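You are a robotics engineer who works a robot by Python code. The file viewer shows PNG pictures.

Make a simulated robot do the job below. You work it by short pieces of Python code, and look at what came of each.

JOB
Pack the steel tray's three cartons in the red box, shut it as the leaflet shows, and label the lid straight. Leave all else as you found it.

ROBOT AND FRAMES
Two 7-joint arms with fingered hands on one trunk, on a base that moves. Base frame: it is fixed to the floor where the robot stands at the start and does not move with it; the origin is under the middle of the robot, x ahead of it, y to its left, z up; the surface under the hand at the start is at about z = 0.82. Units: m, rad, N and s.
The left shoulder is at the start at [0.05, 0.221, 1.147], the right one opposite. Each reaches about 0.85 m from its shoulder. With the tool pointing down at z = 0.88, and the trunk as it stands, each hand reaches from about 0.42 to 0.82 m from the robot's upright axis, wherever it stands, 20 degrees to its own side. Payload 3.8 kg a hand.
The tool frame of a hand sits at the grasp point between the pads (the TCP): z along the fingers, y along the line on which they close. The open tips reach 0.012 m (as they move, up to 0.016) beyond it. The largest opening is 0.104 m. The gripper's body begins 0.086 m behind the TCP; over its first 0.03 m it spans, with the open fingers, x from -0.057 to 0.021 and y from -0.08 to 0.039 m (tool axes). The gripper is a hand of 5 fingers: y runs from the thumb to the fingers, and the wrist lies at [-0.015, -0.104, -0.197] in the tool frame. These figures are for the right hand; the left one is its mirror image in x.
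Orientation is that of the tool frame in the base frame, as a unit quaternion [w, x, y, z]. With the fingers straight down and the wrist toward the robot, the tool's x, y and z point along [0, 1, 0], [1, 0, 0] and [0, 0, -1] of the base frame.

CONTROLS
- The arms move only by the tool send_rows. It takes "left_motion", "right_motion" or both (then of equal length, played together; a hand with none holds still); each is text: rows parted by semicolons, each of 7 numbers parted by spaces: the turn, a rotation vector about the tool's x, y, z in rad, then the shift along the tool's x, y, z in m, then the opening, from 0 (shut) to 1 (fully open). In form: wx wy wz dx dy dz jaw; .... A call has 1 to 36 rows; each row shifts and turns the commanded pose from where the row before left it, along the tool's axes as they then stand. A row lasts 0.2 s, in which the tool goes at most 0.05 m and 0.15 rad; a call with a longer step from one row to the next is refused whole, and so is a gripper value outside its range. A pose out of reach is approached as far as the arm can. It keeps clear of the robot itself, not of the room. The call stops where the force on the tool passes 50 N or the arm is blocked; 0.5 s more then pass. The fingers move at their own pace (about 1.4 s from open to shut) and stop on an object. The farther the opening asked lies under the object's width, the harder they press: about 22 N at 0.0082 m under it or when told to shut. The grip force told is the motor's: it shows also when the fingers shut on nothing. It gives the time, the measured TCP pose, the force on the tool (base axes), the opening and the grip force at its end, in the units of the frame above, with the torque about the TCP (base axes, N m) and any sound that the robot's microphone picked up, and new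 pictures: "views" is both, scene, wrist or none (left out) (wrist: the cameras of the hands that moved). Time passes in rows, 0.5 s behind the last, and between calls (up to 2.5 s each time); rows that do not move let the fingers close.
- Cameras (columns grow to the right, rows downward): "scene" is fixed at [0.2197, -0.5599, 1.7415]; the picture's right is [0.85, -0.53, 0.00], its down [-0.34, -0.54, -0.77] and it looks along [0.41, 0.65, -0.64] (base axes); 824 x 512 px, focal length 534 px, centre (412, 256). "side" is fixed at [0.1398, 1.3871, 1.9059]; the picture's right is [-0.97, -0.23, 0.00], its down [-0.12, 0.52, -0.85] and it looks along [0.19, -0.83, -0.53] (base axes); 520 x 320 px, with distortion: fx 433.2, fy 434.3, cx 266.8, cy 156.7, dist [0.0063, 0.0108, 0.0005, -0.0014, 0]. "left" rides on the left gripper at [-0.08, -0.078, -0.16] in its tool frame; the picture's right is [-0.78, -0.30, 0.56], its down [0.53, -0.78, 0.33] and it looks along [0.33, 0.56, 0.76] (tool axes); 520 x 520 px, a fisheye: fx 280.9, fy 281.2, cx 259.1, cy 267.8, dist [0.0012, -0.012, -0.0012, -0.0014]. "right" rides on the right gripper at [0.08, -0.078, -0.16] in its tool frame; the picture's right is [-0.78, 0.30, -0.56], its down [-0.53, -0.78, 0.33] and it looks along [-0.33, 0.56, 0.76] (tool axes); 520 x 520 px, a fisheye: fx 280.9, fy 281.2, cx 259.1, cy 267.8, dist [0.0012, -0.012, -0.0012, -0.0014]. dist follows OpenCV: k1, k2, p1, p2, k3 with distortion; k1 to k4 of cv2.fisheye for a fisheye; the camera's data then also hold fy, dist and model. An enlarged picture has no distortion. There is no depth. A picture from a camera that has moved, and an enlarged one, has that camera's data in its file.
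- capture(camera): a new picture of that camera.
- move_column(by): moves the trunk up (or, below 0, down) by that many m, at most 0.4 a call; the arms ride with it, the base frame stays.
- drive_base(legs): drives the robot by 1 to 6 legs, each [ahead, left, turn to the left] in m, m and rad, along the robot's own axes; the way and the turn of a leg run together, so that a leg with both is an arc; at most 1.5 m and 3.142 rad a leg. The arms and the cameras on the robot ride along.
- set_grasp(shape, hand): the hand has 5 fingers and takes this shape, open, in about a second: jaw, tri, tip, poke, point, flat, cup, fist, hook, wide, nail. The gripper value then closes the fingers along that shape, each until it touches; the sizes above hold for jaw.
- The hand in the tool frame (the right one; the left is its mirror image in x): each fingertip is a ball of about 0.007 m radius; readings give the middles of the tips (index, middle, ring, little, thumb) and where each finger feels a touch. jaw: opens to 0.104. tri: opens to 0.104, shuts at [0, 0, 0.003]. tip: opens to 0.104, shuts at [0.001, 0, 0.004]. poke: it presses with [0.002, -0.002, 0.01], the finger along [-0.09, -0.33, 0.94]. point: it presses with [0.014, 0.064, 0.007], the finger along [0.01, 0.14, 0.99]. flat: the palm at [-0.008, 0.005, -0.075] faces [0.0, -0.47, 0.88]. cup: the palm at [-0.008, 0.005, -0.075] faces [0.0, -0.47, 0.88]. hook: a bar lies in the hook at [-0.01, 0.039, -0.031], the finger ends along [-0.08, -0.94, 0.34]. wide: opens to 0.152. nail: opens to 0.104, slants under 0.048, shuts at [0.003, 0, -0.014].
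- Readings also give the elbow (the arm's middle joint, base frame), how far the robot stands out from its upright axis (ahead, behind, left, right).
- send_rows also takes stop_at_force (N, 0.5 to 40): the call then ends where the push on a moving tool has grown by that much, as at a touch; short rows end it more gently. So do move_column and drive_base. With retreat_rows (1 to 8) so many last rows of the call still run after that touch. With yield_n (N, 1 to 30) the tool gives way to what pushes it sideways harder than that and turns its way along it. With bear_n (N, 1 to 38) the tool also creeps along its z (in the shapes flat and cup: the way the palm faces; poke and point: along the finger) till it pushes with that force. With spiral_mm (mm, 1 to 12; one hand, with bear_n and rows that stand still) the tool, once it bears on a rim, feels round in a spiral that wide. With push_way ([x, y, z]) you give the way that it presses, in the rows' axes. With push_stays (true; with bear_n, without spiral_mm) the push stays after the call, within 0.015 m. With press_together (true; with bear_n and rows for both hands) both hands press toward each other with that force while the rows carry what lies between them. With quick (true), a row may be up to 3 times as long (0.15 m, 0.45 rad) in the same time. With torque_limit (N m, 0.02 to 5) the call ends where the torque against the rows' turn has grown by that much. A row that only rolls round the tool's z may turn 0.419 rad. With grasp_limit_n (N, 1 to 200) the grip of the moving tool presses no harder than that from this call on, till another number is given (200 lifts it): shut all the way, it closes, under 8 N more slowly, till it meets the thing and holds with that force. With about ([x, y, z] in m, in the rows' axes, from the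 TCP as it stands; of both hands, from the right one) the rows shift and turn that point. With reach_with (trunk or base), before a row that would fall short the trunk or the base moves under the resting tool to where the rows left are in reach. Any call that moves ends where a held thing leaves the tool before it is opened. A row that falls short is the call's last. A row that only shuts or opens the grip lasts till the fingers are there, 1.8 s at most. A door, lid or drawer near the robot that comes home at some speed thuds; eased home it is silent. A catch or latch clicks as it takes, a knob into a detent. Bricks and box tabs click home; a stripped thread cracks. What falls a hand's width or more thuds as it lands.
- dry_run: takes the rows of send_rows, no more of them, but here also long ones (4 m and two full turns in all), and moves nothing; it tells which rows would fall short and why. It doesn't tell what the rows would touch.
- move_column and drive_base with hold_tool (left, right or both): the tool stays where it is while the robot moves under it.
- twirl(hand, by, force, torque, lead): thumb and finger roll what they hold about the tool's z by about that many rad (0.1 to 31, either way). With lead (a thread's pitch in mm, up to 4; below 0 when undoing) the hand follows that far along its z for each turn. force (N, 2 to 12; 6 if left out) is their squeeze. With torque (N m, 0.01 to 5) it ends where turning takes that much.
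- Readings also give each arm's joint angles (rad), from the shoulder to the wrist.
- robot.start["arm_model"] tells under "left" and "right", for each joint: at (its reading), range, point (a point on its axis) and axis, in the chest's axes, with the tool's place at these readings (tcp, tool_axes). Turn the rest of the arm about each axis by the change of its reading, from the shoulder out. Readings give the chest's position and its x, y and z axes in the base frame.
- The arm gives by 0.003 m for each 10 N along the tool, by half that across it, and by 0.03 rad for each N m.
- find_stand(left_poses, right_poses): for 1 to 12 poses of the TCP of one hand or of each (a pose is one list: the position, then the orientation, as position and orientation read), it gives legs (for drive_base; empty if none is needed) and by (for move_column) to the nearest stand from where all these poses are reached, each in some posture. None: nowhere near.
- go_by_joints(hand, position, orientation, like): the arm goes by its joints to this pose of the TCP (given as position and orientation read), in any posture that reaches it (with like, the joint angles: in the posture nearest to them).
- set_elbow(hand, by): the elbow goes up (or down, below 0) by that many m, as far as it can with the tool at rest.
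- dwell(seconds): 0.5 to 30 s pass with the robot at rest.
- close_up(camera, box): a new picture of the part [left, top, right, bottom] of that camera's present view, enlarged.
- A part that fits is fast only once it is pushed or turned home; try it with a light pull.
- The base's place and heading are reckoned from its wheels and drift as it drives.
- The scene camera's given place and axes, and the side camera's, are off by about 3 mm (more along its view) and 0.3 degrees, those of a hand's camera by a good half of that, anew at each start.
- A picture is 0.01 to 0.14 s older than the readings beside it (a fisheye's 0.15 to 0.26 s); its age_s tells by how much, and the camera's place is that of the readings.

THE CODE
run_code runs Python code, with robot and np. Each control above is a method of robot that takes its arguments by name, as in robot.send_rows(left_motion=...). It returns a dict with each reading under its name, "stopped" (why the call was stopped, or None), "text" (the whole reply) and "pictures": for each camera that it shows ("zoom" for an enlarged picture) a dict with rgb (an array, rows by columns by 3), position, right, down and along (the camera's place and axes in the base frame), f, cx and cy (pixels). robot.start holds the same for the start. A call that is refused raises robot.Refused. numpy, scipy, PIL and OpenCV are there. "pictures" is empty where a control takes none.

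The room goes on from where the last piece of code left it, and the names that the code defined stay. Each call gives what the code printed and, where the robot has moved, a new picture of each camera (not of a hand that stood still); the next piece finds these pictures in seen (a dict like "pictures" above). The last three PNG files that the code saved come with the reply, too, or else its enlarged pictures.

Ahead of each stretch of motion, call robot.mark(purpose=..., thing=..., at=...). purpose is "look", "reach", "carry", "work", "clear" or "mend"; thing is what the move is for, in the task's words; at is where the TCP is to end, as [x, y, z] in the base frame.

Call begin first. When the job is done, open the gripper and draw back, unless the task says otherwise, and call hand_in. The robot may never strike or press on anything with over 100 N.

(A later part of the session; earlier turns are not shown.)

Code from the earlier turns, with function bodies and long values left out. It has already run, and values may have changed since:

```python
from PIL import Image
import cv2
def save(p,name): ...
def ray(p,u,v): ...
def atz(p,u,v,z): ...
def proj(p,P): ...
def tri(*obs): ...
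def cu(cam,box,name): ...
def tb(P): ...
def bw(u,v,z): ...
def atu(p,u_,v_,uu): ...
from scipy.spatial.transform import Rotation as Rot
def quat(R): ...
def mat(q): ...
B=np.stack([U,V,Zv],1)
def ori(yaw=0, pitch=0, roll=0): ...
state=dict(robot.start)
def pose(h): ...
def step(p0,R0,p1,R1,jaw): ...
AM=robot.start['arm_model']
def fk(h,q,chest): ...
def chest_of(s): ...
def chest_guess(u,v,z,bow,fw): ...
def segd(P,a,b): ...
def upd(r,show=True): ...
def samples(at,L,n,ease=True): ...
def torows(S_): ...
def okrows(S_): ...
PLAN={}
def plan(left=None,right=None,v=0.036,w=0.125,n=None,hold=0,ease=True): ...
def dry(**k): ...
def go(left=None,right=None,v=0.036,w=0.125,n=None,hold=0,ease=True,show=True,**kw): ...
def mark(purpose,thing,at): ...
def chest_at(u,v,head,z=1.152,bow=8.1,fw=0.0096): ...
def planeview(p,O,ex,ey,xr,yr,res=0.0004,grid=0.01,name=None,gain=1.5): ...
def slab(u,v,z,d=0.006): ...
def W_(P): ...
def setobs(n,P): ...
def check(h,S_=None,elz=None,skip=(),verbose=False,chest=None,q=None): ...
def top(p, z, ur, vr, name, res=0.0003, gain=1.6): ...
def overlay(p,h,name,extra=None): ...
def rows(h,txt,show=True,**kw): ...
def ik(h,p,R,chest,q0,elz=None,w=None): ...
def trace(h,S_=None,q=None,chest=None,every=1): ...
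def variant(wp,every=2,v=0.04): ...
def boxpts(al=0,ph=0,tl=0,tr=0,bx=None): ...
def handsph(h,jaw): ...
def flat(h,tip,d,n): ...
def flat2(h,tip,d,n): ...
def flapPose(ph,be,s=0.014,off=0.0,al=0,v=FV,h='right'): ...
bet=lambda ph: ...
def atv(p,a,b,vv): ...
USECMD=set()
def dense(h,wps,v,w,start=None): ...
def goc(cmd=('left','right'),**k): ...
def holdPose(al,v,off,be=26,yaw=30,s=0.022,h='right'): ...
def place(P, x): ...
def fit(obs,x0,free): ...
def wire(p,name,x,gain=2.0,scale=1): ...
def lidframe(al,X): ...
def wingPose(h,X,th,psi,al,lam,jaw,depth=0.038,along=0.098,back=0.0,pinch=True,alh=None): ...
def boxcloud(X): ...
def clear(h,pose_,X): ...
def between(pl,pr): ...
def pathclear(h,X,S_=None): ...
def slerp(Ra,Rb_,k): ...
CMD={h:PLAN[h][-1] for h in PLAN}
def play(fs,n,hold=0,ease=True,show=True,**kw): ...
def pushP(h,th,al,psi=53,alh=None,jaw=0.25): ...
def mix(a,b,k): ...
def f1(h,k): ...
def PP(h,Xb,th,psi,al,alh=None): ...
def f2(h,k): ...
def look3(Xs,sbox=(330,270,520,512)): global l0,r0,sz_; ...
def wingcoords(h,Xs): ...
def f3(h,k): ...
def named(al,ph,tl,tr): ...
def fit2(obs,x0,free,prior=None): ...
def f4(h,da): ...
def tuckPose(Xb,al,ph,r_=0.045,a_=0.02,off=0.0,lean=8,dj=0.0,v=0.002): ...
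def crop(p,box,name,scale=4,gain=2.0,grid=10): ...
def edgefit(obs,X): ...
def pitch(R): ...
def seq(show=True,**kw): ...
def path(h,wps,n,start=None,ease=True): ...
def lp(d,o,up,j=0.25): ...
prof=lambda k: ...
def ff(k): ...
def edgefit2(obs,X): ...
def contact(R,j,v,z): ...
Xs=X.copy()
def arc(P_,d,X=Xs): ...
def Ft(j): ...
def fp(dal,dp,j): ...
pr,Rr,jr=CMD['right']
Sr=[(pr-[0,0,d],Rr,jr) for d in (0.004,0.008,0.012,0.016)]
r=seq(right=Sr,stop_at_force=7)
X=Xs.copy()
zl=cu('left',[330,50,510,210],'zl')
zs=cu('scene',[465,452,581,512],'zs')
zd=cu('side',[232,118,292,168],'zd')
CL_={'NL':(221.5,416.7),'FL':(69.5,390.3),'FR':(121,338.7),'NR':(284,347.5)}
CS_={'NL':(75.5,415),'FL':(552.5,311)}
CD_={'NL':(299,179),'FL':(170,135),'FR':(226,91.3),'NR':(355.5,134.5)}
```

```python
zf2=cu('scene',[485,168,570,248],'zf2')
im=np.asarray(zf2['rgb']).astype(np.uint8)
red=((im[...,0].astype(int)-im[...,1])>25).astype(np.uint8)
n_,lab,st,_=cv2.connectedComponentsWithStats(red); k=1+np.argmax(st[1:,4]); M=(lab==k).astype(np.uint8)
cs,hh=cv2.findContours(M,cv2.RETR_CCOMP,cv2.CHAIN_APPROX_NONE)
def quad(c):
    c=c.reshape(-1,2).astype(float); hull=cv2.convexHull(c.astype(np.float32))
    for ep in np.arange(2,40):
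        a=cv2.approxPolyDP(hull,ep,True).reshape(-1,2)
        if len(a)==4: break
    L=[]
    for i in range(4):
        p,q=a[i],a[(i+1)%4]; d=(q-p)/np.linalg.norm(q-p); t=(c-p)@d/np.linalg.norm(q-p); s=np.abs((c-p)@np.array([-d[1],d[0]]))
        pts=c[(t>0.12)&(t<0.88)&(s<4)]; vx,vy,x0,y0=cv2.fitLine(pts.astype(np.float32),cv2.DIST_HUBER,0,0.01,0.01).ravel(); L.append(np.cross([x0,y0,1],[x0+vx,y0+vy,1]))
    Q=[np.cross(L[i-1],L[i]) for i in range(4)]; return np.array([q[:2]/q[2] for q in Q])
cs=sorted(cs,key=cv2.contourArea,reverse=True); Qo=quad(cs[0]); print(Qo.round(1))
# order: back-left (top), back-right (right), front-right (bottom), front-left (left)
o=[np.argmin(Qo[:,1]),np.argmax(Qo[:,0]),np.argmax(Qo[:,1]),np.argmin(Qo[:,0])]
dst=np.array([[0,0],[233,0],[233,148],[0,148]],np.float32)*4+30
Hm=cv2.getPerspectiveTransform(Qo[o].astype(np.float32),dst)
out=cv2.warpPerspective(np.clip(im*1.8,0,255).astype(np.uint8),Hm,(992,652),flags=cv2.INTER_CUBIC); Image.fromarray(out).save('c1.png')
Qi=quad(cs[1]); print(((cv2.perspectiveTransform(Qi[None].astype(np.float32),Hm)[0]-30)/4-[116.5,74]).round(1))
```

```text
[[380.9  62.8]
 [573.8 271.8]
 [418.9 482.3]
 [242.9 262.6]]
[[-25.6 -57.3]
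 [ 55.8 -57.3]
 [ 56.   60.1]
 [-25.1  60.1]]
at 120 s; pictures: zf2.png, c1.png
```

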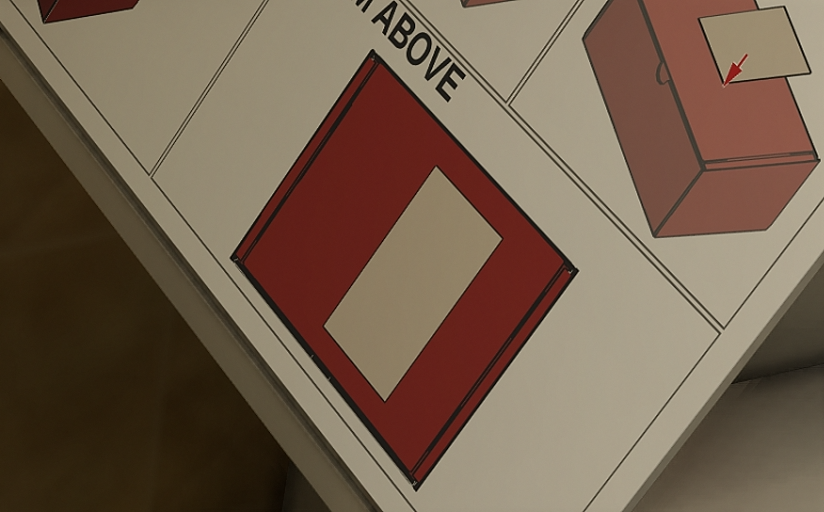

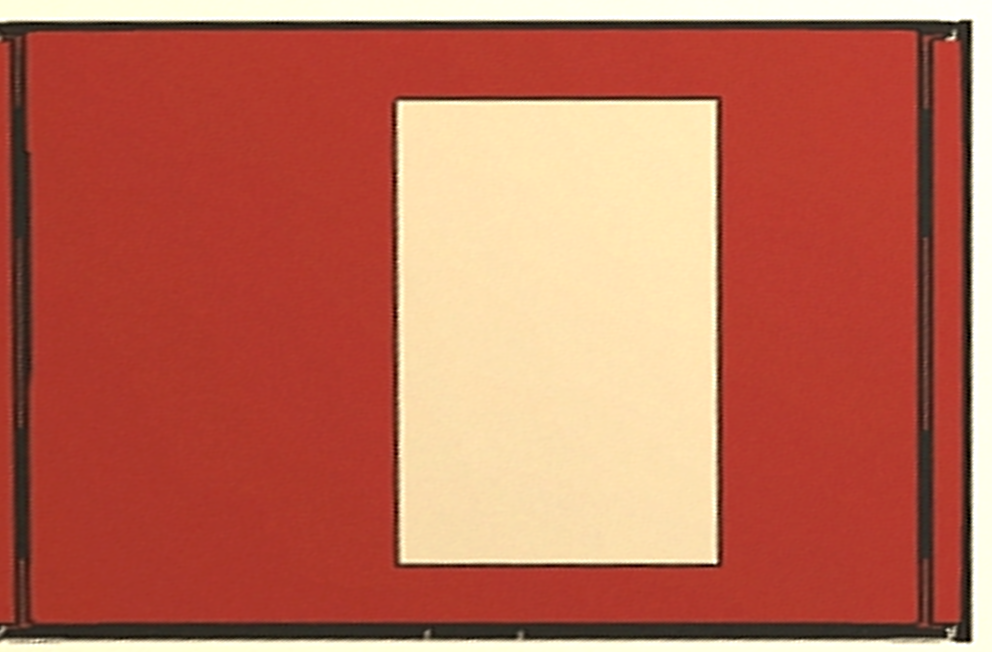

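```python
LY=-7.0; dL=np.array([np.cos(np.radians(LY)),np.sin(np.radians(LY)),0]); sL=np.array([-dL[1],dL[0],0])
NLc=np.array([0.0049,-0.2055,0.8955])-0.038*sL; print('near centre',NLc)
RG=ori(LY,72,0)
G=NLc+0.0105*dL+[0,0,0.002]
pr,Rr,jr=CMD['right']
PRE=G-0.035*dL
wps=[(bw(-0.098,0.0,0.905),slerp(Rr,RG,0.12),0.56),(bw(-0.102,-0.09,0.918),slerp(Rr,RG,0.5),0.42),(bw(-0.07,-0.205,0.905),slerp(Rr,RG,0.93),0.3),(bw(*PRE),RG,0.3)]
USECMD.add('right'); m=plan(right=wps); USECMD.clear()
Xs[4]=90.5; Xs[5]=90
print(len(PLAN['right'])); pathclear('right',Xs,PLAN['right'][2:]); q=check('right',skip=('lid','walls')); check('right',[(bw(*G),RG,0.3)],q=q,skip=('lid','walls'))
print(AM['right']['range'])
print(robot.dry_run(**m)['text'])
# placing poses
for z in (0.97,0.93,0.915):
    P_=(bw(-0.052,-0.014,z),ori(-3.3,72,0),0); check('right',[P_],q=q,skip=('lid','walls')); print(clear('right',P_,Xs))
```

```text
near centre [ 0.0003 -0.2432  0.8955]
11
right {'walls': (0.021, 'thumb', 3), 'stand': (0.016, 'finger', 8)}
right {'stand': (np.float64(0.016), 'finger', 10)} ikerr 0.0 elbow end [-0.327 -0.474  1.063] min z 1.022 q [ 1.36  0.89 -2.11  1.96 -0.96 -1.67  2.19]
right {'stand': (np.float64(0.006), 'thumb', 0)} ikerr 0.0 elbow end [-0.318 -0.466  1.065] min z 1.065 q [ 1.38  0.85 -2.08  1.86 -0.91 -1.6   2.23]
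[[-1.15192, 2.96706], [-0.40143, 2.56563], [-2.56563, 2.56563], [0.03491, 2.51327], [-2.86234, 2.86234], [-2.00713, 2.00713], [-3.00197, 3.00197]]
every row is in reach
right fingertips at the last pose, as now bent (base frame): [[0.503, -0.296, 0.931], [0.496, -0.313, 0.931], [0.488, -0.327, 0.933], [0.472, -0.337, 0.939], [0.477, -0.294, 0.858]]
right {} ikerr 0.0 elbow end [-0.249 -0.328  1.035] min z 1.035 q [ 1.34  0.32 -1.91  1.92 -0.78 -1.86  1.77]
{}
right {} ikerr 0.0 elbow end [-0.256 -0.321  1.016] min z 1.016 q [ 1.27  0.29 -1.95  1.82 -0.83 -1.85  1.84]
{'lid': (0.019, 'thumb'), 'flap': (0.016, 'thumb'), 'walls': (0.011, 'thumb')}
right {} ikerr 0.0 elbow end [-0.259 -0.318  1.009] min z 1.009 q [ 1.25  0.28 -1.96  1.78 -0.84 -1.85  1.87]
{'lid': (0.006, 'thumb'), 'flap': (0.006, 'thumb'), 'walls': (0.002, 'thumb')}
at 120 s; pictures: scene, side
```

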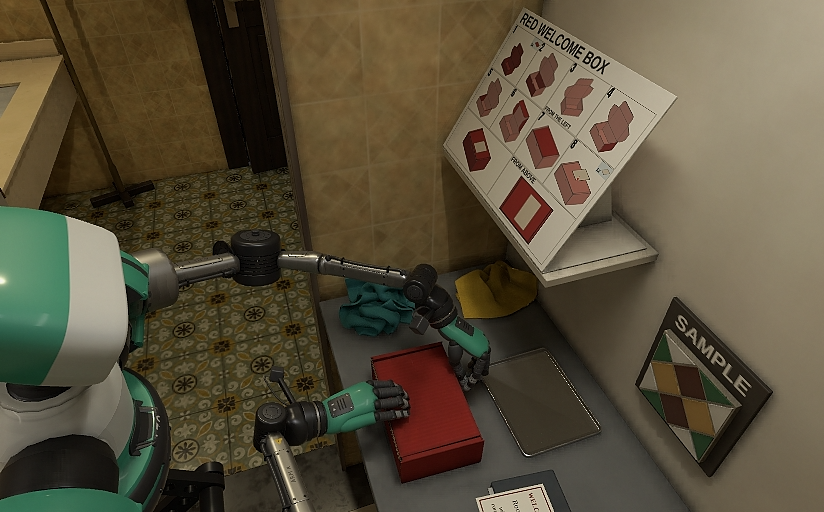

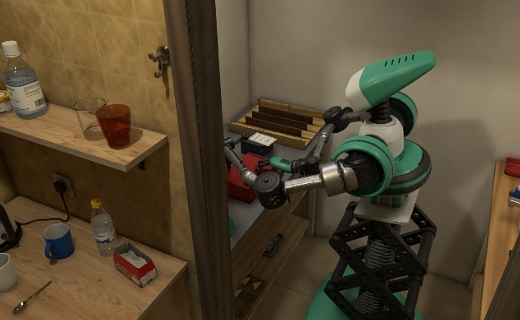

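```python
mark('reach','the label',bw(*PRE))
r=goc(right=wps)
print('err',B.T@(np.array(r['right_position'])-CMD['right'][0]))
r0=robot.capture(camera='right')['pictures']['right']
zr=cu('right',[190,230,370,410],'zr')
zl=cu('left',[360,60,520,220],'zl')
zb=cu('scene',[365,335,495,485],'zb')
```

```text
t 121.9 stopped: None
  left box [0.0812 0.0108 0.8778] F [0.1, 0.2, 0.5] gap 0.0 grip 14.9 elbow [-0.25   0.297  1.066] q [1.358, 0.508, -1.239, 1.21, 1.412, -0.937, 0.129]
  right box [-0.0238 -0.2433  0.8979] F [0.6, -0.2, 0.2] gap 0.0311 grip 0.1 elbow [-0.337 -0.481  1.054] q [1.278, 0.927, -2.026, 1.967, -1.005, -1.627, 2.162]
err [ 0.0003 -0.003   0.0004]
at 122 s; pictures: scene, right, side, zr.png, zl.png, zb.png
```

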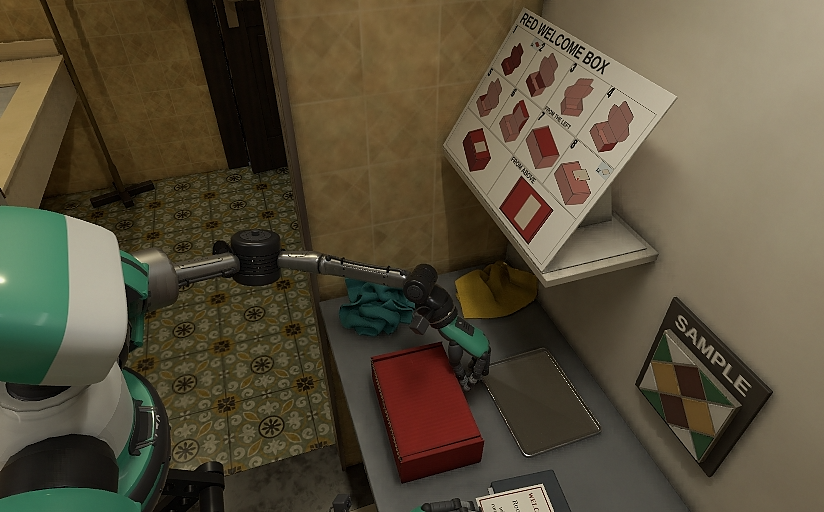

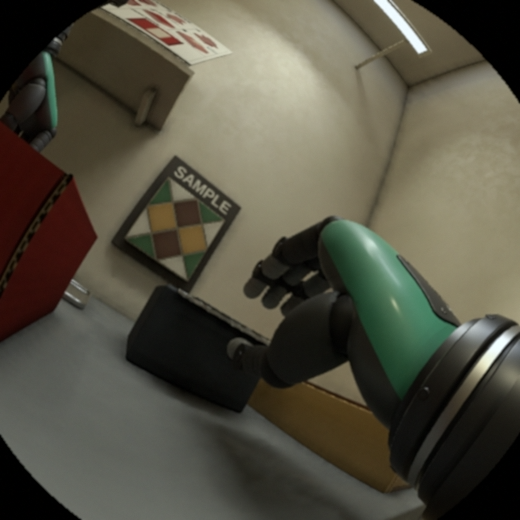

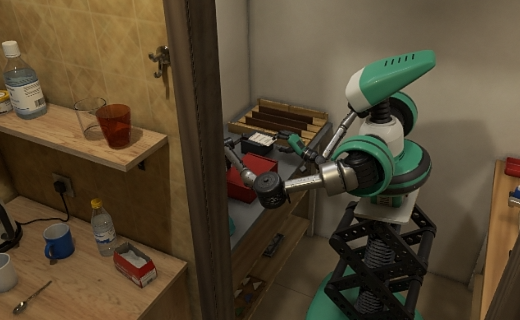

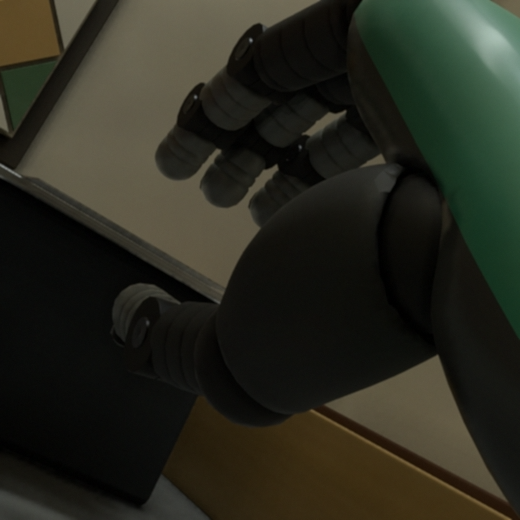

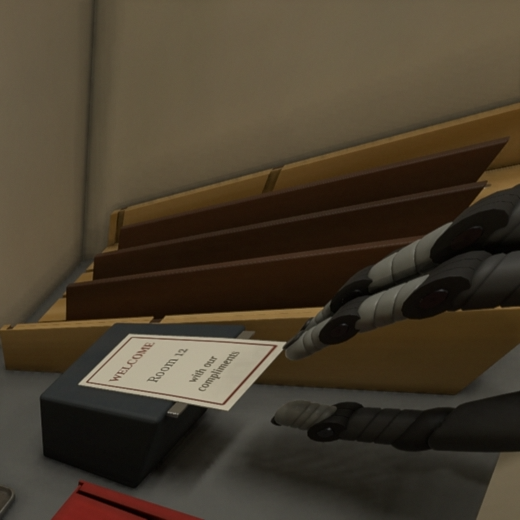

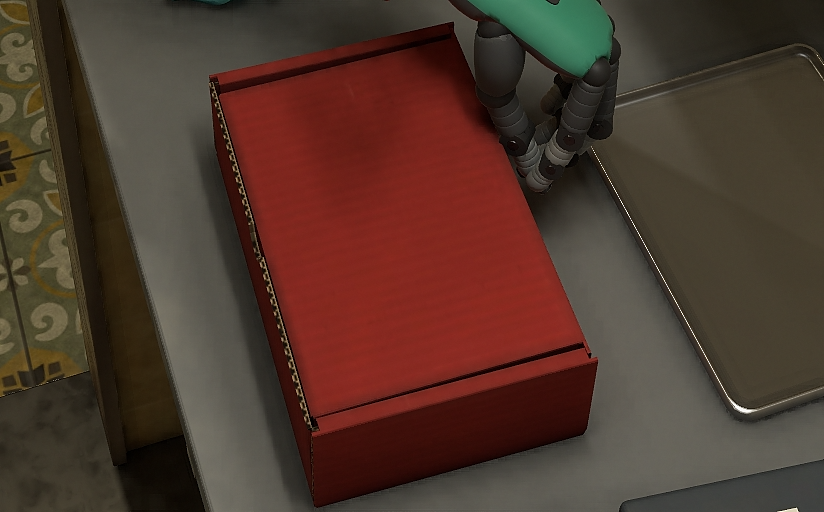

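```python
zr=cu('right',[150,255,280,385],'zr')
crop(zr,(0,0,520,520),'c1',2,gain=3,grid=10)
for nm,P in (('NL',NLc+0.038*sL),('NC',NLc),('NR',NLc-0.038*sL),('FL',NLc+0.038*sL+0.113*dL)): print(nm,proj(zr,W_(P[None])).round(1))
print(tb(zr['position']))
```

```text
NL [[202.8 143.6]]
NC [[357.5 235.9]]
NR [[494.8 317.8]]
FL [[117.  141.3]]
[-0.1881 -0.1421  0.8738]
at 122 s; pictures: zr.png, c1.png
```

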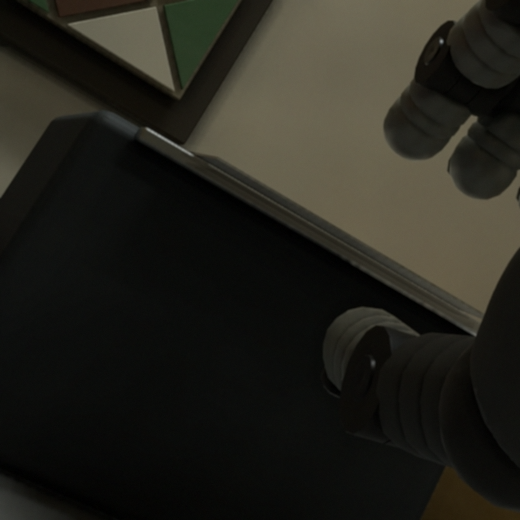

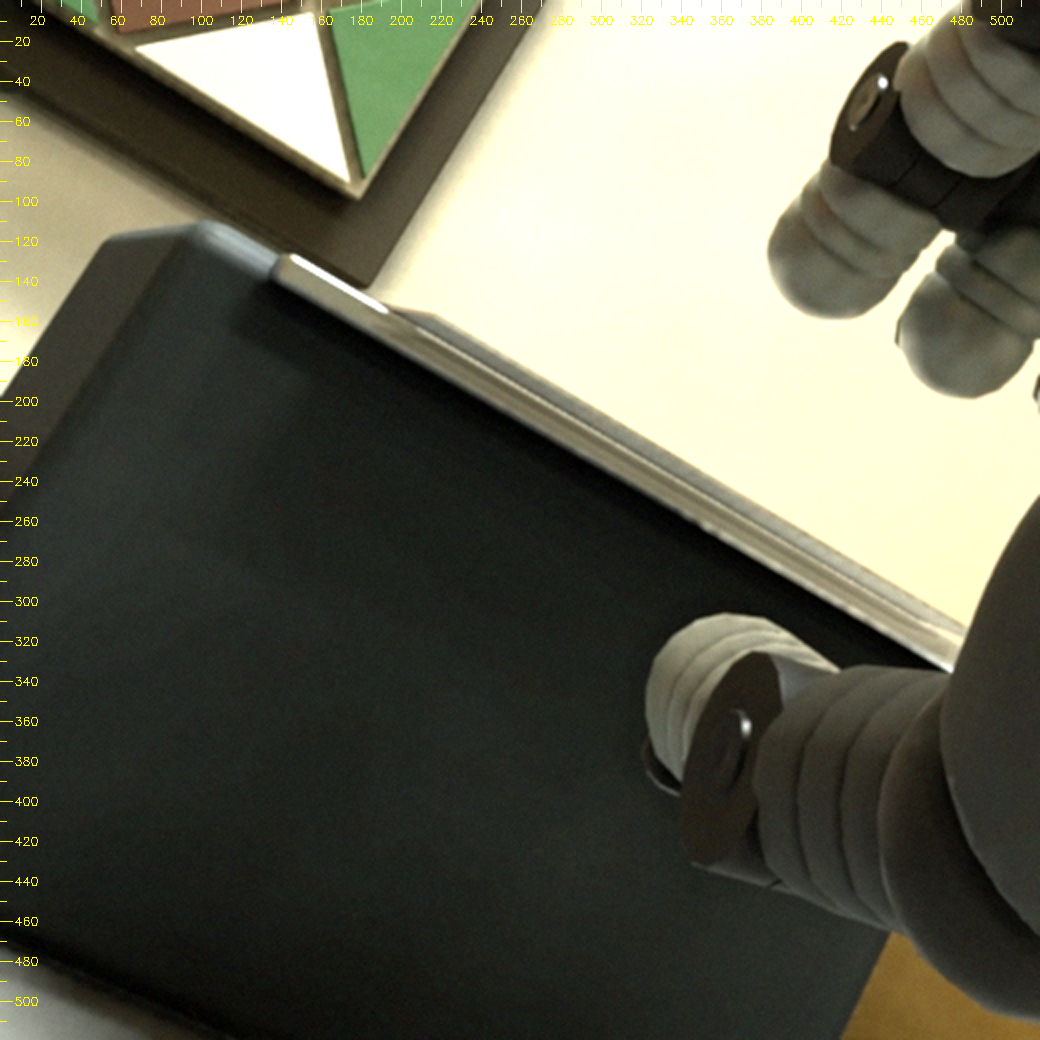

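```python
G=NLc+0.0105*dL+[0,0,0.0012]
Sr=path('right',[(bw(*G),RG,0.2)],4)+[(bw(*G),RG,0.0)]
mark('reach','the label',bw(*G))
r=seq(right=Sr)
print(r['right_fingertips'])
zr=cu('right',[150,235,320,405],'zr')
zl=cu('left',[360,60,520,220],'zl')
zd=cu('side',[232,118,292,168],'zd')
```

```text
t 124.5 stopped: None
  left box [0.081  0.0111 0.8779] F [0.3, -0.4, -0.5] gap 0.0 grip 14.8 elbow [-0.25   0.297  1.066] q [1.358, 0.51, -1.237, 1.211, 1.412, -0.939, 0.131]
  right box [ 0.0109 -0.2467  0.8969] F [1.2, 0.7, 3.2] gap 0.0 grip 15.3 elbow [-0.327 -0.47   1.057] q [1.309, 0.885, -2.009, 1.862, -0.958, -1.564, 2.208]
  right_touch [[0.0055, 0.0, 0.0056], [-0.011, 0.0001, 0.006], [-0.0281, -0.0005, 0.0025], None, [0.0003, -0.0019, 0.0013]]
right err [ 0.0002 -0.0022  0.0002] F box [1.  1.  3.2]
[[0.0056, 0.005, 0.0042], [-0.0112, 0.0049, 0.0041], [-0.0275, 0.0034, 0.0011], [-0.0428, 0.0027, -0.0122], [0.0, -0.0068, 0.003]]
at 124 s; pictures: scene, right, side, zr.png, zl.png, zd.png
```

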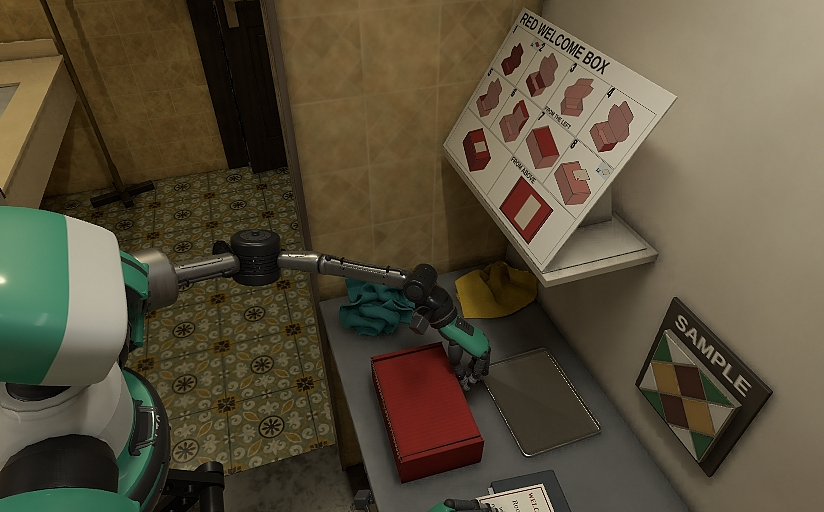

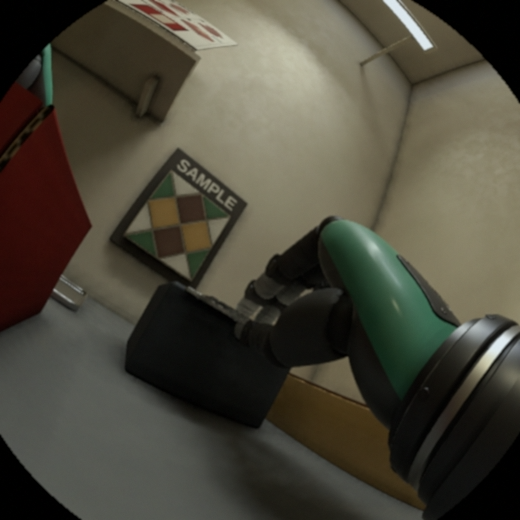

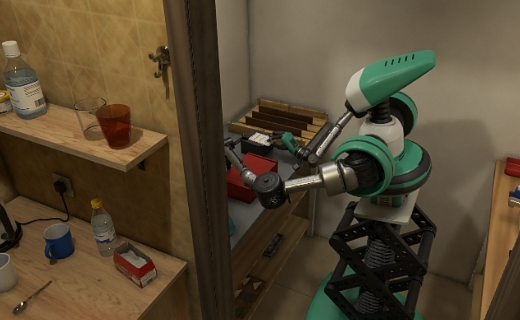

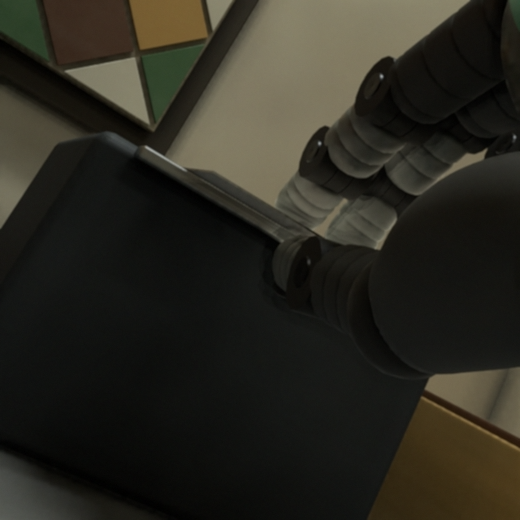

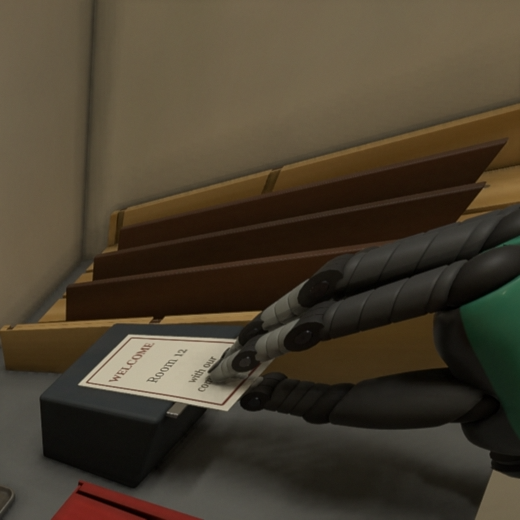

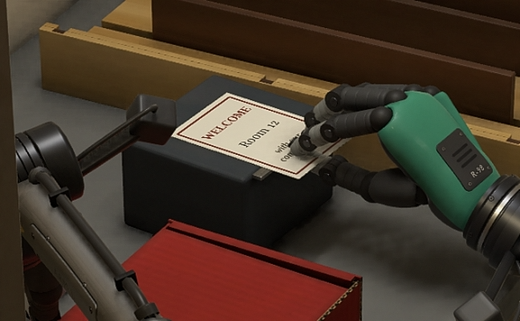

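```python
pr,Rr,jr=CMD['right']
Sr=[(pr+B@(-b*dL+np.array([0,0,u_])),Rr,0.0) for b,u_ in ((0.001,0.004),(0.002,0.009),(0.004,0.014),(0.006,0.019),(0.008,0.024))]
mark('work','the label',Sr[-1][0])
r=seq(right=Sr,stop_at_force=14)
print(r['right_fingertips'])
zr=cu('right',[150,235,320,405],'zr')
zl=cu('left',[360,60,520,220],'zl')
zd=cu('side',[232,118,292,168],'zd')
```

```text
t 125.9 stopped: None
  left box [0.081  0.0109 0.878 ] F [0.2, 0.1, -0.2] gap 0.0 grip 14.3 elbow [-0.25   0.297  1.066] q [1.358, 0.51, -1.237, 1.211, 1.412, -0.939, 0.131]
  right box [ 0.0042 -0.2436  0.9204] F [-0.3, -0.9, -0.3] gap 0.0 grip 14.8 elbow [-0.335 -0.48   1.068] q [1.335, 0.93, -1.988, 1.95, -0.946, -1.553, 2.154]
  right_touch [[0.0052, -0.0008, 0.0036], [-0.0112, -0.0004, 0.0023], None, None, [0.0, 0.0004, 0.0015]]
right err [ 0.0015 -0.     -0.0003] F box [-0.1 -0.9 -0.3]
[[0.0037, 0.0046, 0.004], [-0.0109, 0.004, 0.004], [-0.0267, 0.0008, -0.001], [-0.0431, 0.0021, -0.0124], [0.0001, -0.005, 0.0017]]
at 126 s; pictures: scene, right, side, zr.png, zl.png, zd.png
```

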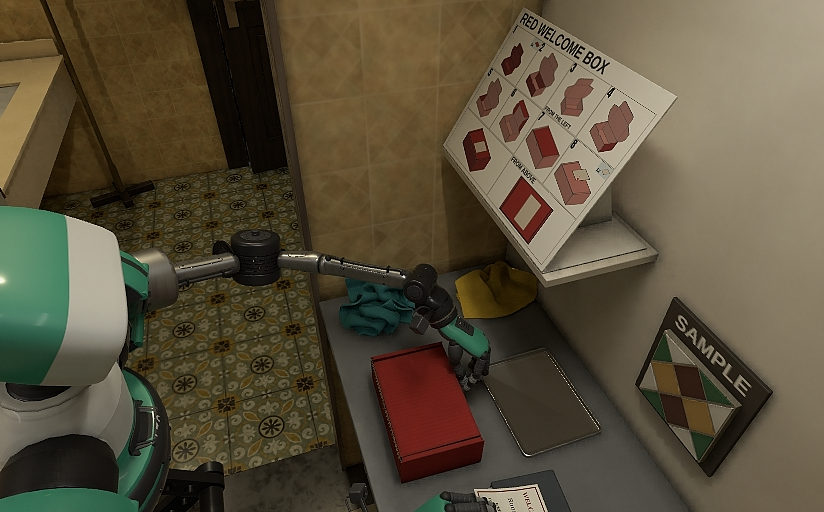

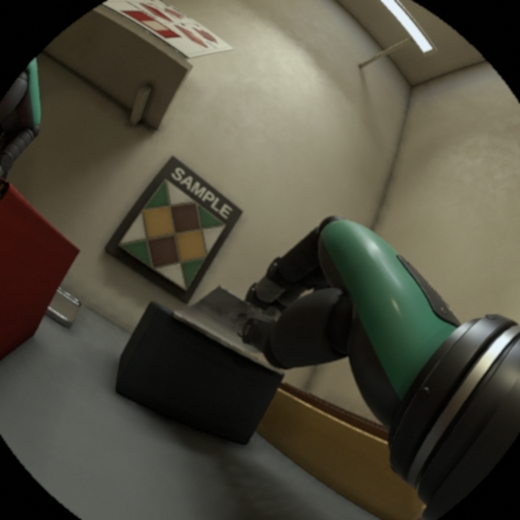

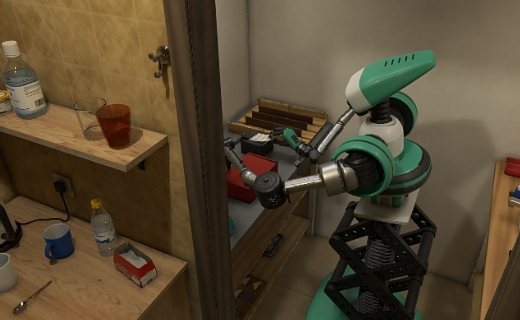

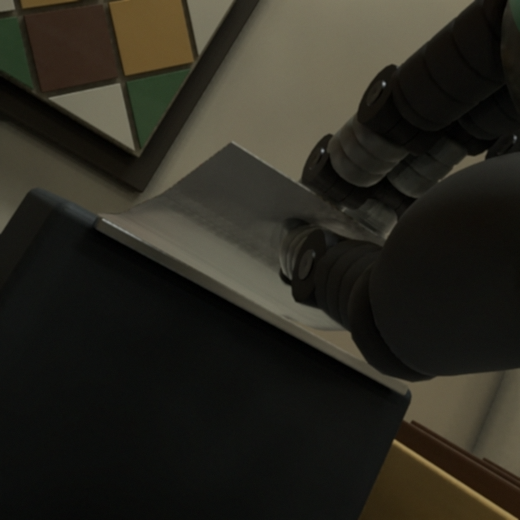

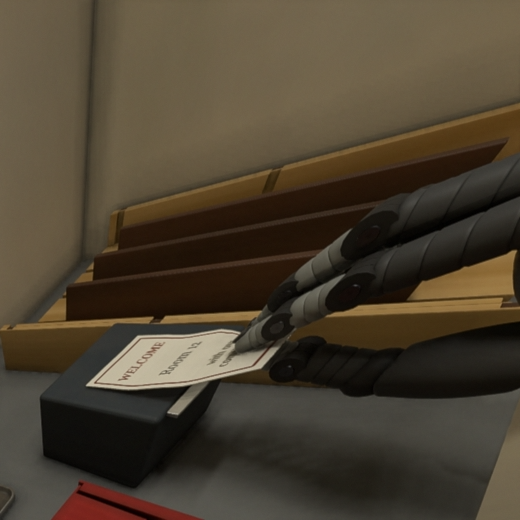

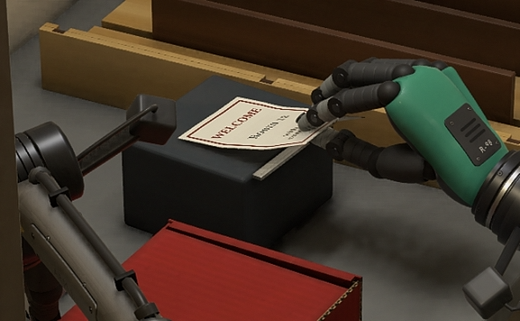

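```python
RP=ori(-3.3,72,0); RH=ori(-32,2,-8)
wr=[(bw(-0.012,-0.238,0.962),None,0.0),(bw(-0.04,-0.17,0.988),slerp(RG,RP,0.5),0.0),(bw(-0.055,-0.015,0.988),RP,0.0)]
wl=[(bw(0.09,0.016,0.915),None,0.0),(bw(0.085,0.04,0.96),slerp(CMD['left'][1],RH,0.8),0.0),(bw(0.075,0.05,0.972),RH,0.0)]
USECMD.update(('left','right')); m=plan(left=wl,right=wr,v=0.028); USECMD.clear()
print(len(PLAN['right'])); pathclear('left',Xs,PLAN['left'][2:]); check('left',skip=('lid','walls')); check('right',skip=('lid','walls'))
b=min(between(a,b_) for a,b_ in zip(PLAN['left'],PLAN['right'])); print(b); assert b[0]>0.03
mark('carry','the label',wr[-1][0])
r=goc(left=wl,right=wr,v=0.028)
l0=robot.capture(camera='left')['pictures']['left']; r0=robot.capture(camera='right')['pictures']['right']
zb=cu('scene',[355,325,505,485],'zb'); zd=cu('side',[215,125,295,205],'zd')
```

```text
12
left {'lid': (0.003, 'thumb', 0), 'walls': (0.001, 'thumb', 0)}
left {} ikerr 0.0 elbow end [-0.26   0.334  1.105] min z 1.065 q [ 1.49  0.65 -1.21  1.41  1.37 -1.07  0.2 ]
right {'stand': (np.float64(0.009), 'thumb', 0)} ikerr 0.0 elbow end [-0.251 -0.336  1.03 ] min z 1.03 q [ 1.31  0.35 -1.84  1.97 -0.81 -1.84  1.7 ]
(0.098, 'cam', 'finger')
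t 128.6 stopped: None
  left box [0.0774 0.0489 0.9714] F [0.0, 0.0, -0.4] gap 0.0 grip 14.7 elbow [-0.258  0.331  1.101] q [1.487, 0.634, -1.199, 1.395, 1.358, -1.082, 0.204]
  right box [-0.0539 -0.0167  0.9864] F [-0.7, -0.7, 0.4] gap 0.0 grip 14.5 elbow [-0.271 -0.345  0.997] q [1.171, 0.379, -1.721, 1.97, -0.922, -1.744, 1.621]
  right_touch [[0.005, -0.0011, 0.0045], [-0.0112, -0.0002, 0.0033], None, None, [-0.0004, 0.0006, 0.0036]]
at 129 s; pictures: scene, right, left, side, zb.png, zd.png
```

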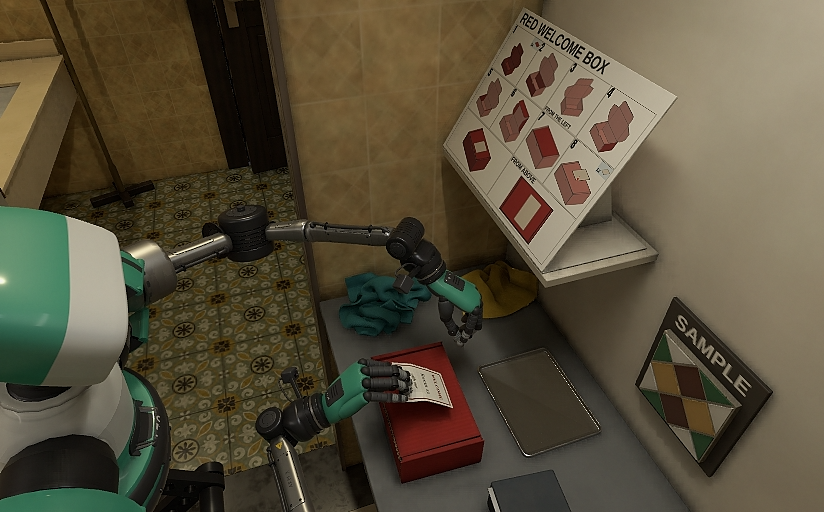

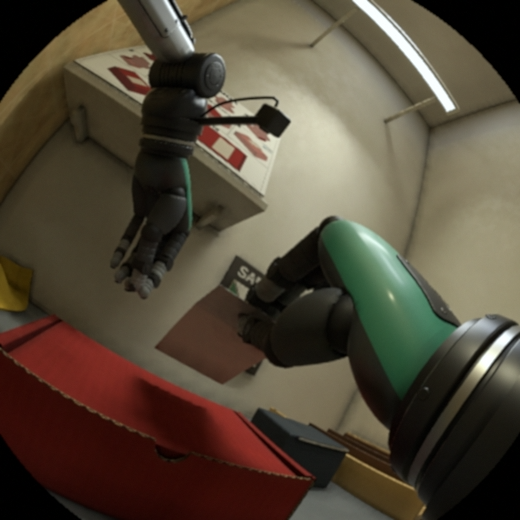

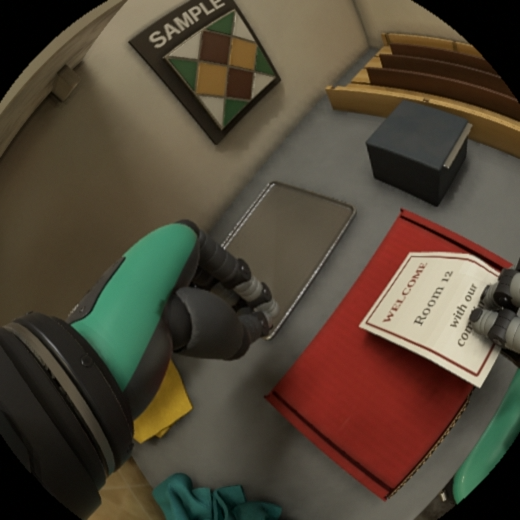

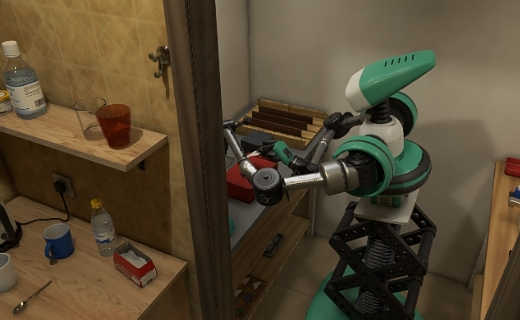

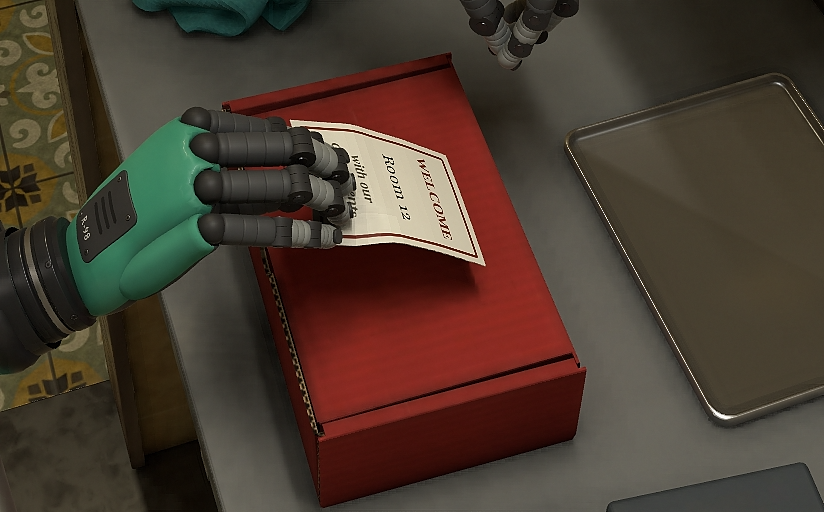

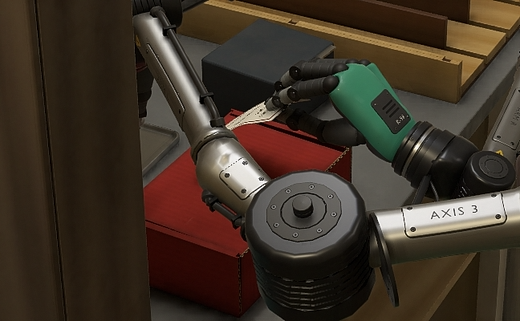

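```python
zl=cu('left',[255,195,520,510],'zl'); zr=cu('right',[140,265,300,400],'zr')
crop(zb,(200,30,620,512),'c1',2,gain=1.5,grid=10)
crop(zl,(0,0,520,520),'c2',2,gain=1.4,grid=10)
crop(zr,(0,0,520,520),'c3',2,gain=2,grid=10)
```

```text
at 129 s; pictures: c1.png, c2.png, c3.png
```

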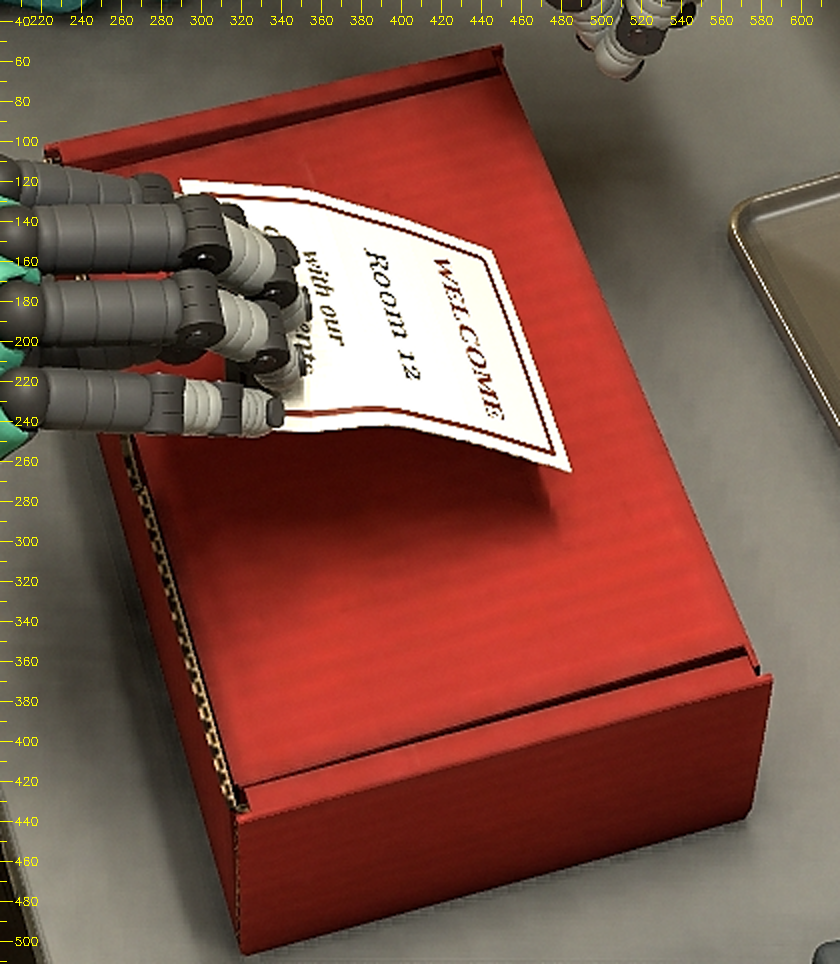

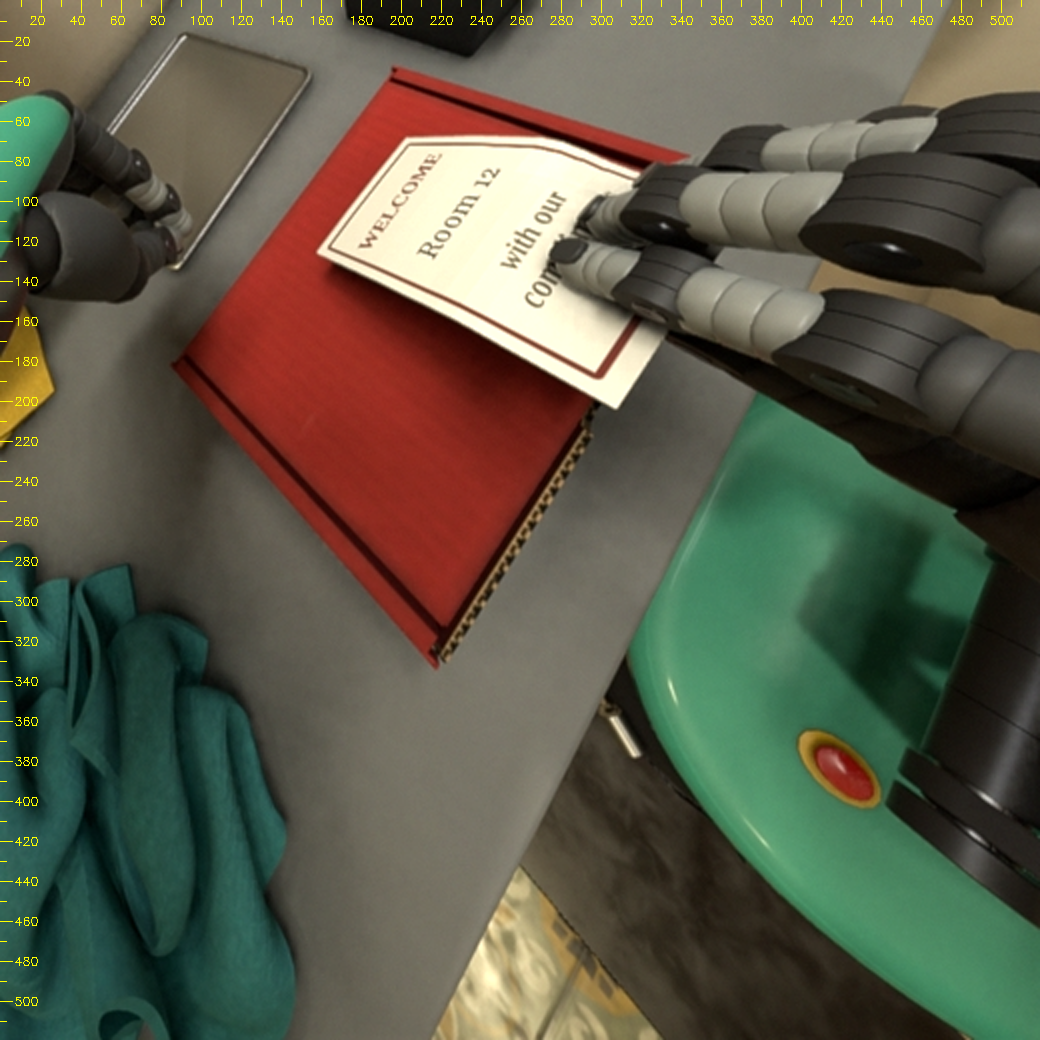

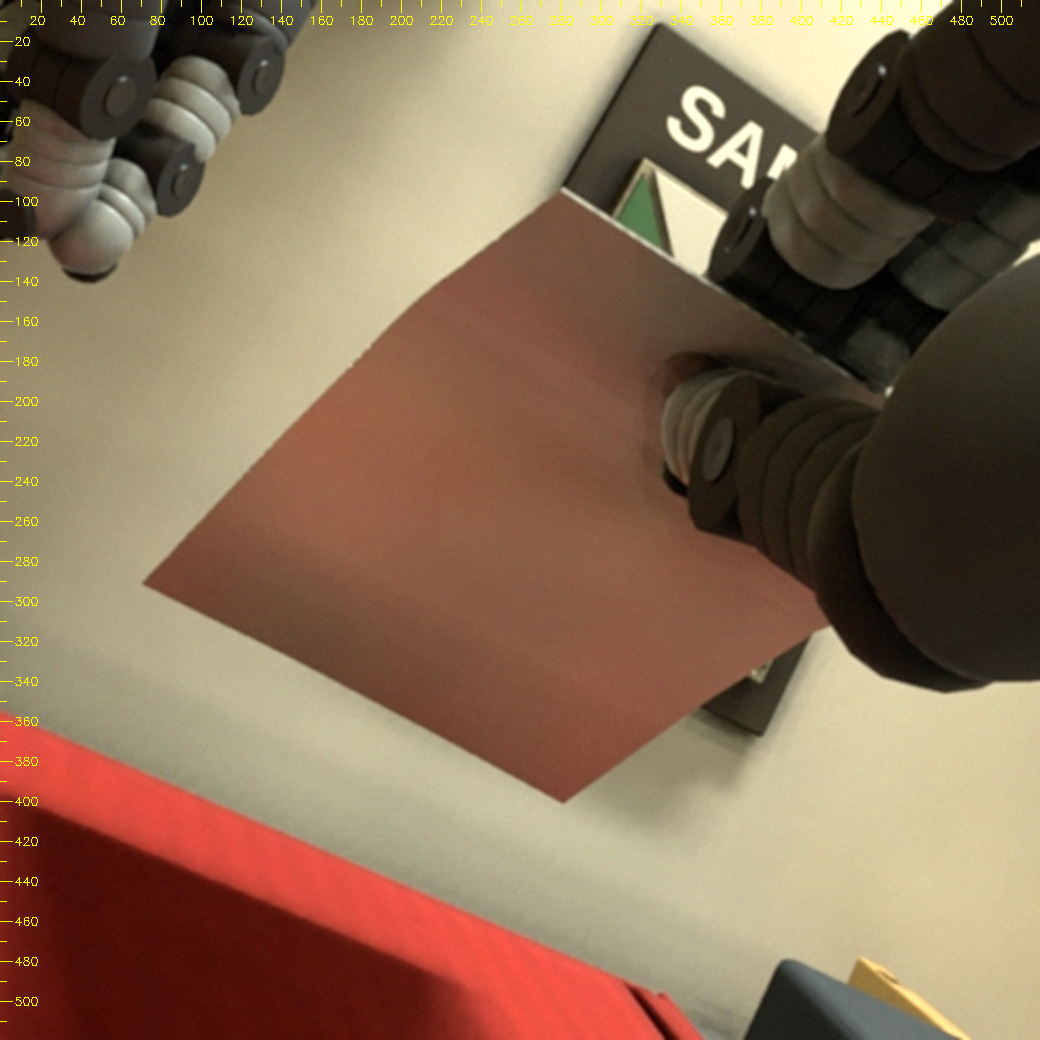

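```python
SB={'FLt':(222.2,102.8),'BLt':(450.2,52.3),'BRt':(586.3,368.3),'FRt':(318.8,440.3)}
LB={'BRt':(196.3,32.8),'BLt':(86.3,182.3),'FLt':(218.3,334.3)}
for k in LB: P,e_=tri((zb,*SB[k]),(zl,*LB[k])); print(k,tb(P),e_)
for z in (0.894,0.896):
    print(z,'scene',{k:tb(atz(zb,*v,z))[:2] for k,v in SB.items()}); print(z,'left',{k:tb(atz(zl,*v,z))[:2] for k,v in LB.items()})
SL_={'NL':(289.8,119.3),'FL':(445.8,154.8),'FR':(485.3,265.3)}; LL_={'FL':(157.8,125.8),'FR':(202.3,68.3),'NL':(307.8,204.3)}; RL_={'NL':(280.8,93.3),'FL':(70.8,291.3),'FR':(281.3,401.8)}
for k in SL_:
    for nm,o in (('sl',[(zb,*SL_[k]),(zl,*LL_[k])]),('sr',[(zb,*SL_[k]),(zr,*RL_[k])]),('lr',[(zl,*LL_[k]),(zr,*RL_[k])]),('all',[(zb,*SL_[k]),(zl,*LL_[k]),(zr,*RL_[k])])):
        P,e_=tri(*o); print(k,nm,tb(P),e_)
```

```text
BRt [ 0.0599 -0.1175  0.8969] [0.0014, 0.0014]
BLt [0.0675 0.107  0.9085] [0.0015, 0.0015]
FLt [-0.0765  0.1199  0.9003] [0.0021, 0.0021]
0.894 scene {'FLt': array([-0.0769,  0.1268]), 'BLt': array([0.0742, 0.1192]), 'BRt': array([ 0.0624, -0.1158]), 'FRt': array([-0.0891, -0.1084])}
0.894 left {'BRt': array([ 0.0594, -0.1191]), 'BLt': array([0.0717, 0.1107]), 'FLt': array([-0.0761,  0.1204])}
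0.896 scene {'FLt': array([-0.0772,  0.1251]), 'BLt': array([0.0735, 0.1176]), 'BRt': array([ 0.0617, -0.1168]), 'FRt': array([-0.0894, -0.1095])}
0.896 left {'BRt': array([ 0.0587, -0.1178]), 'BLt': array([0.0709, 0.1102]), 'FLt': array([-0.0757,  0.1198])}
NL sl [-0.0612  0.0202  0.9964] [0.0014, 0.0014]
NL sr [-0.0623  0.021   0.9941] [0.0014, 0.0014]
NL lr [-0.0605  0.0192  0.9936] [0.0001, 0.0001]
NL all [-0.0613  0.0202  0.9943] [0.0021, 0.0013, 0.0012]
FL sl [0.0284 0.0146 0.9347] [0.0007, 0.0007]
FL sr [0.03   0.0165 0.9285] [0.0022, 0.0022]
FL lr [0.0298 0.0142 0.9271] [0.0006, 0.0006]
FL all [0.0296 0.0154 0.929 ] [0.0028, 0.0016, 0.0019]
FR sl [ 0.0236 -0.0588  0.9291] [0.0006, 0.0006]
FR sr [ 0.0236 -0.0594  0.9262] [0.0024, 0.0024]
FR lr [ 0.0239 -0.0614  0.9245] [0.0005, 0.0005]
FR all [ 0.0236 -0.0597  0.9263] [0.0025, 0.0003, 0.0024]
at 129 s; pictures: none, as the robot has not moved
```

```python
pr,Rr,jr=CMD['right']; pm,Rm=pose('right')
Fc=bw(0.0266,-0.0222,0.9277); ax=Fc-pm; ax/=np.linalg.norm(ax)
Q=Rot.from_rotvec(ax*np.radians(-2.2)).as_matrix()
tFL=Q@(bw(0.0296,0.0154,0.929)-pm); tFR=Q@(bw(0.0236,-0.0597,0.9263)-pm); print(B.T@tFL,B.T@tFR)
P1=(pr+B@np.array([0.0205,0.003,-0.028]),Q@Rr,0.0)
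pl,Rl,_=CMD['left']; PL1=(bw(0.072,0.038,0.945),RH,0.0)
print(between(PL1,P1))
mark('carry','the label',P1[0])
r=seq(right=path('right',[P1],5),left=path('left',[PL1],5))
def labpics():
    global zb,zl,zr,l0,r0
    l0=robot.capture(camera='left')['pictures']['left']; r0=robot.capture(camera='right')['pictures']['right']
    zb=cu('scene',[365,335,495,485],'zb'); zl=cu('left',[255,195,520,460],'zl'); zr=cu('right',[120,245,310,435],'zr')
    crop(zb,(200,10,620,512),'c1',2,gain=1.5,grid=10); crop(zl,(0,0,520,520),'c2',2,gain=1.4,grid=10); crop(zr,(0,0,520,520),'c3',2,gain=2,grid=10)
labpics()
```

```text
[ 0.0827  0.0321 -0.0586] [ 0.0784 -0.0431 -0.0589]
(0.08, 'thumb', 'finger')
t 130.0 stopped: None
  left box [0.074  0.0372 0.9431] F [1.0, 0.5, 0.3] gap 0.0 grip 15.1 elbow [-0.261  0.333  1.09 ] q [1.443, 0.621, -1.215, 1.407, 1.316, -1.038, 0.23]
  right box [-0.0332 -0.0129  0.9584] F [0.7, -0.4, -0.8] gap 0.0 grip 15.3 elbow [-0.275 -0.341  0.994] q [1.152, 0.372, -1.737, 1.864, -0.934, -1.667, 1.693]
  right_touch [[0.004, 0.0008, 0.0041], [-0.0113, -0.0008, 0.0029], None, None, [-0.0007, 0.0002, 0.0028]]
left err [ 0.002  -0.0008 -0.0019] F box [0.9 0.7 0.3]
right err [ 0.0013 -0.0009 -0.0016] F box [ 0.8 -0.2 -0.8]
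at 130 s; pictures: scene, right, left, side, c1.png, c2.png, c3.png
```

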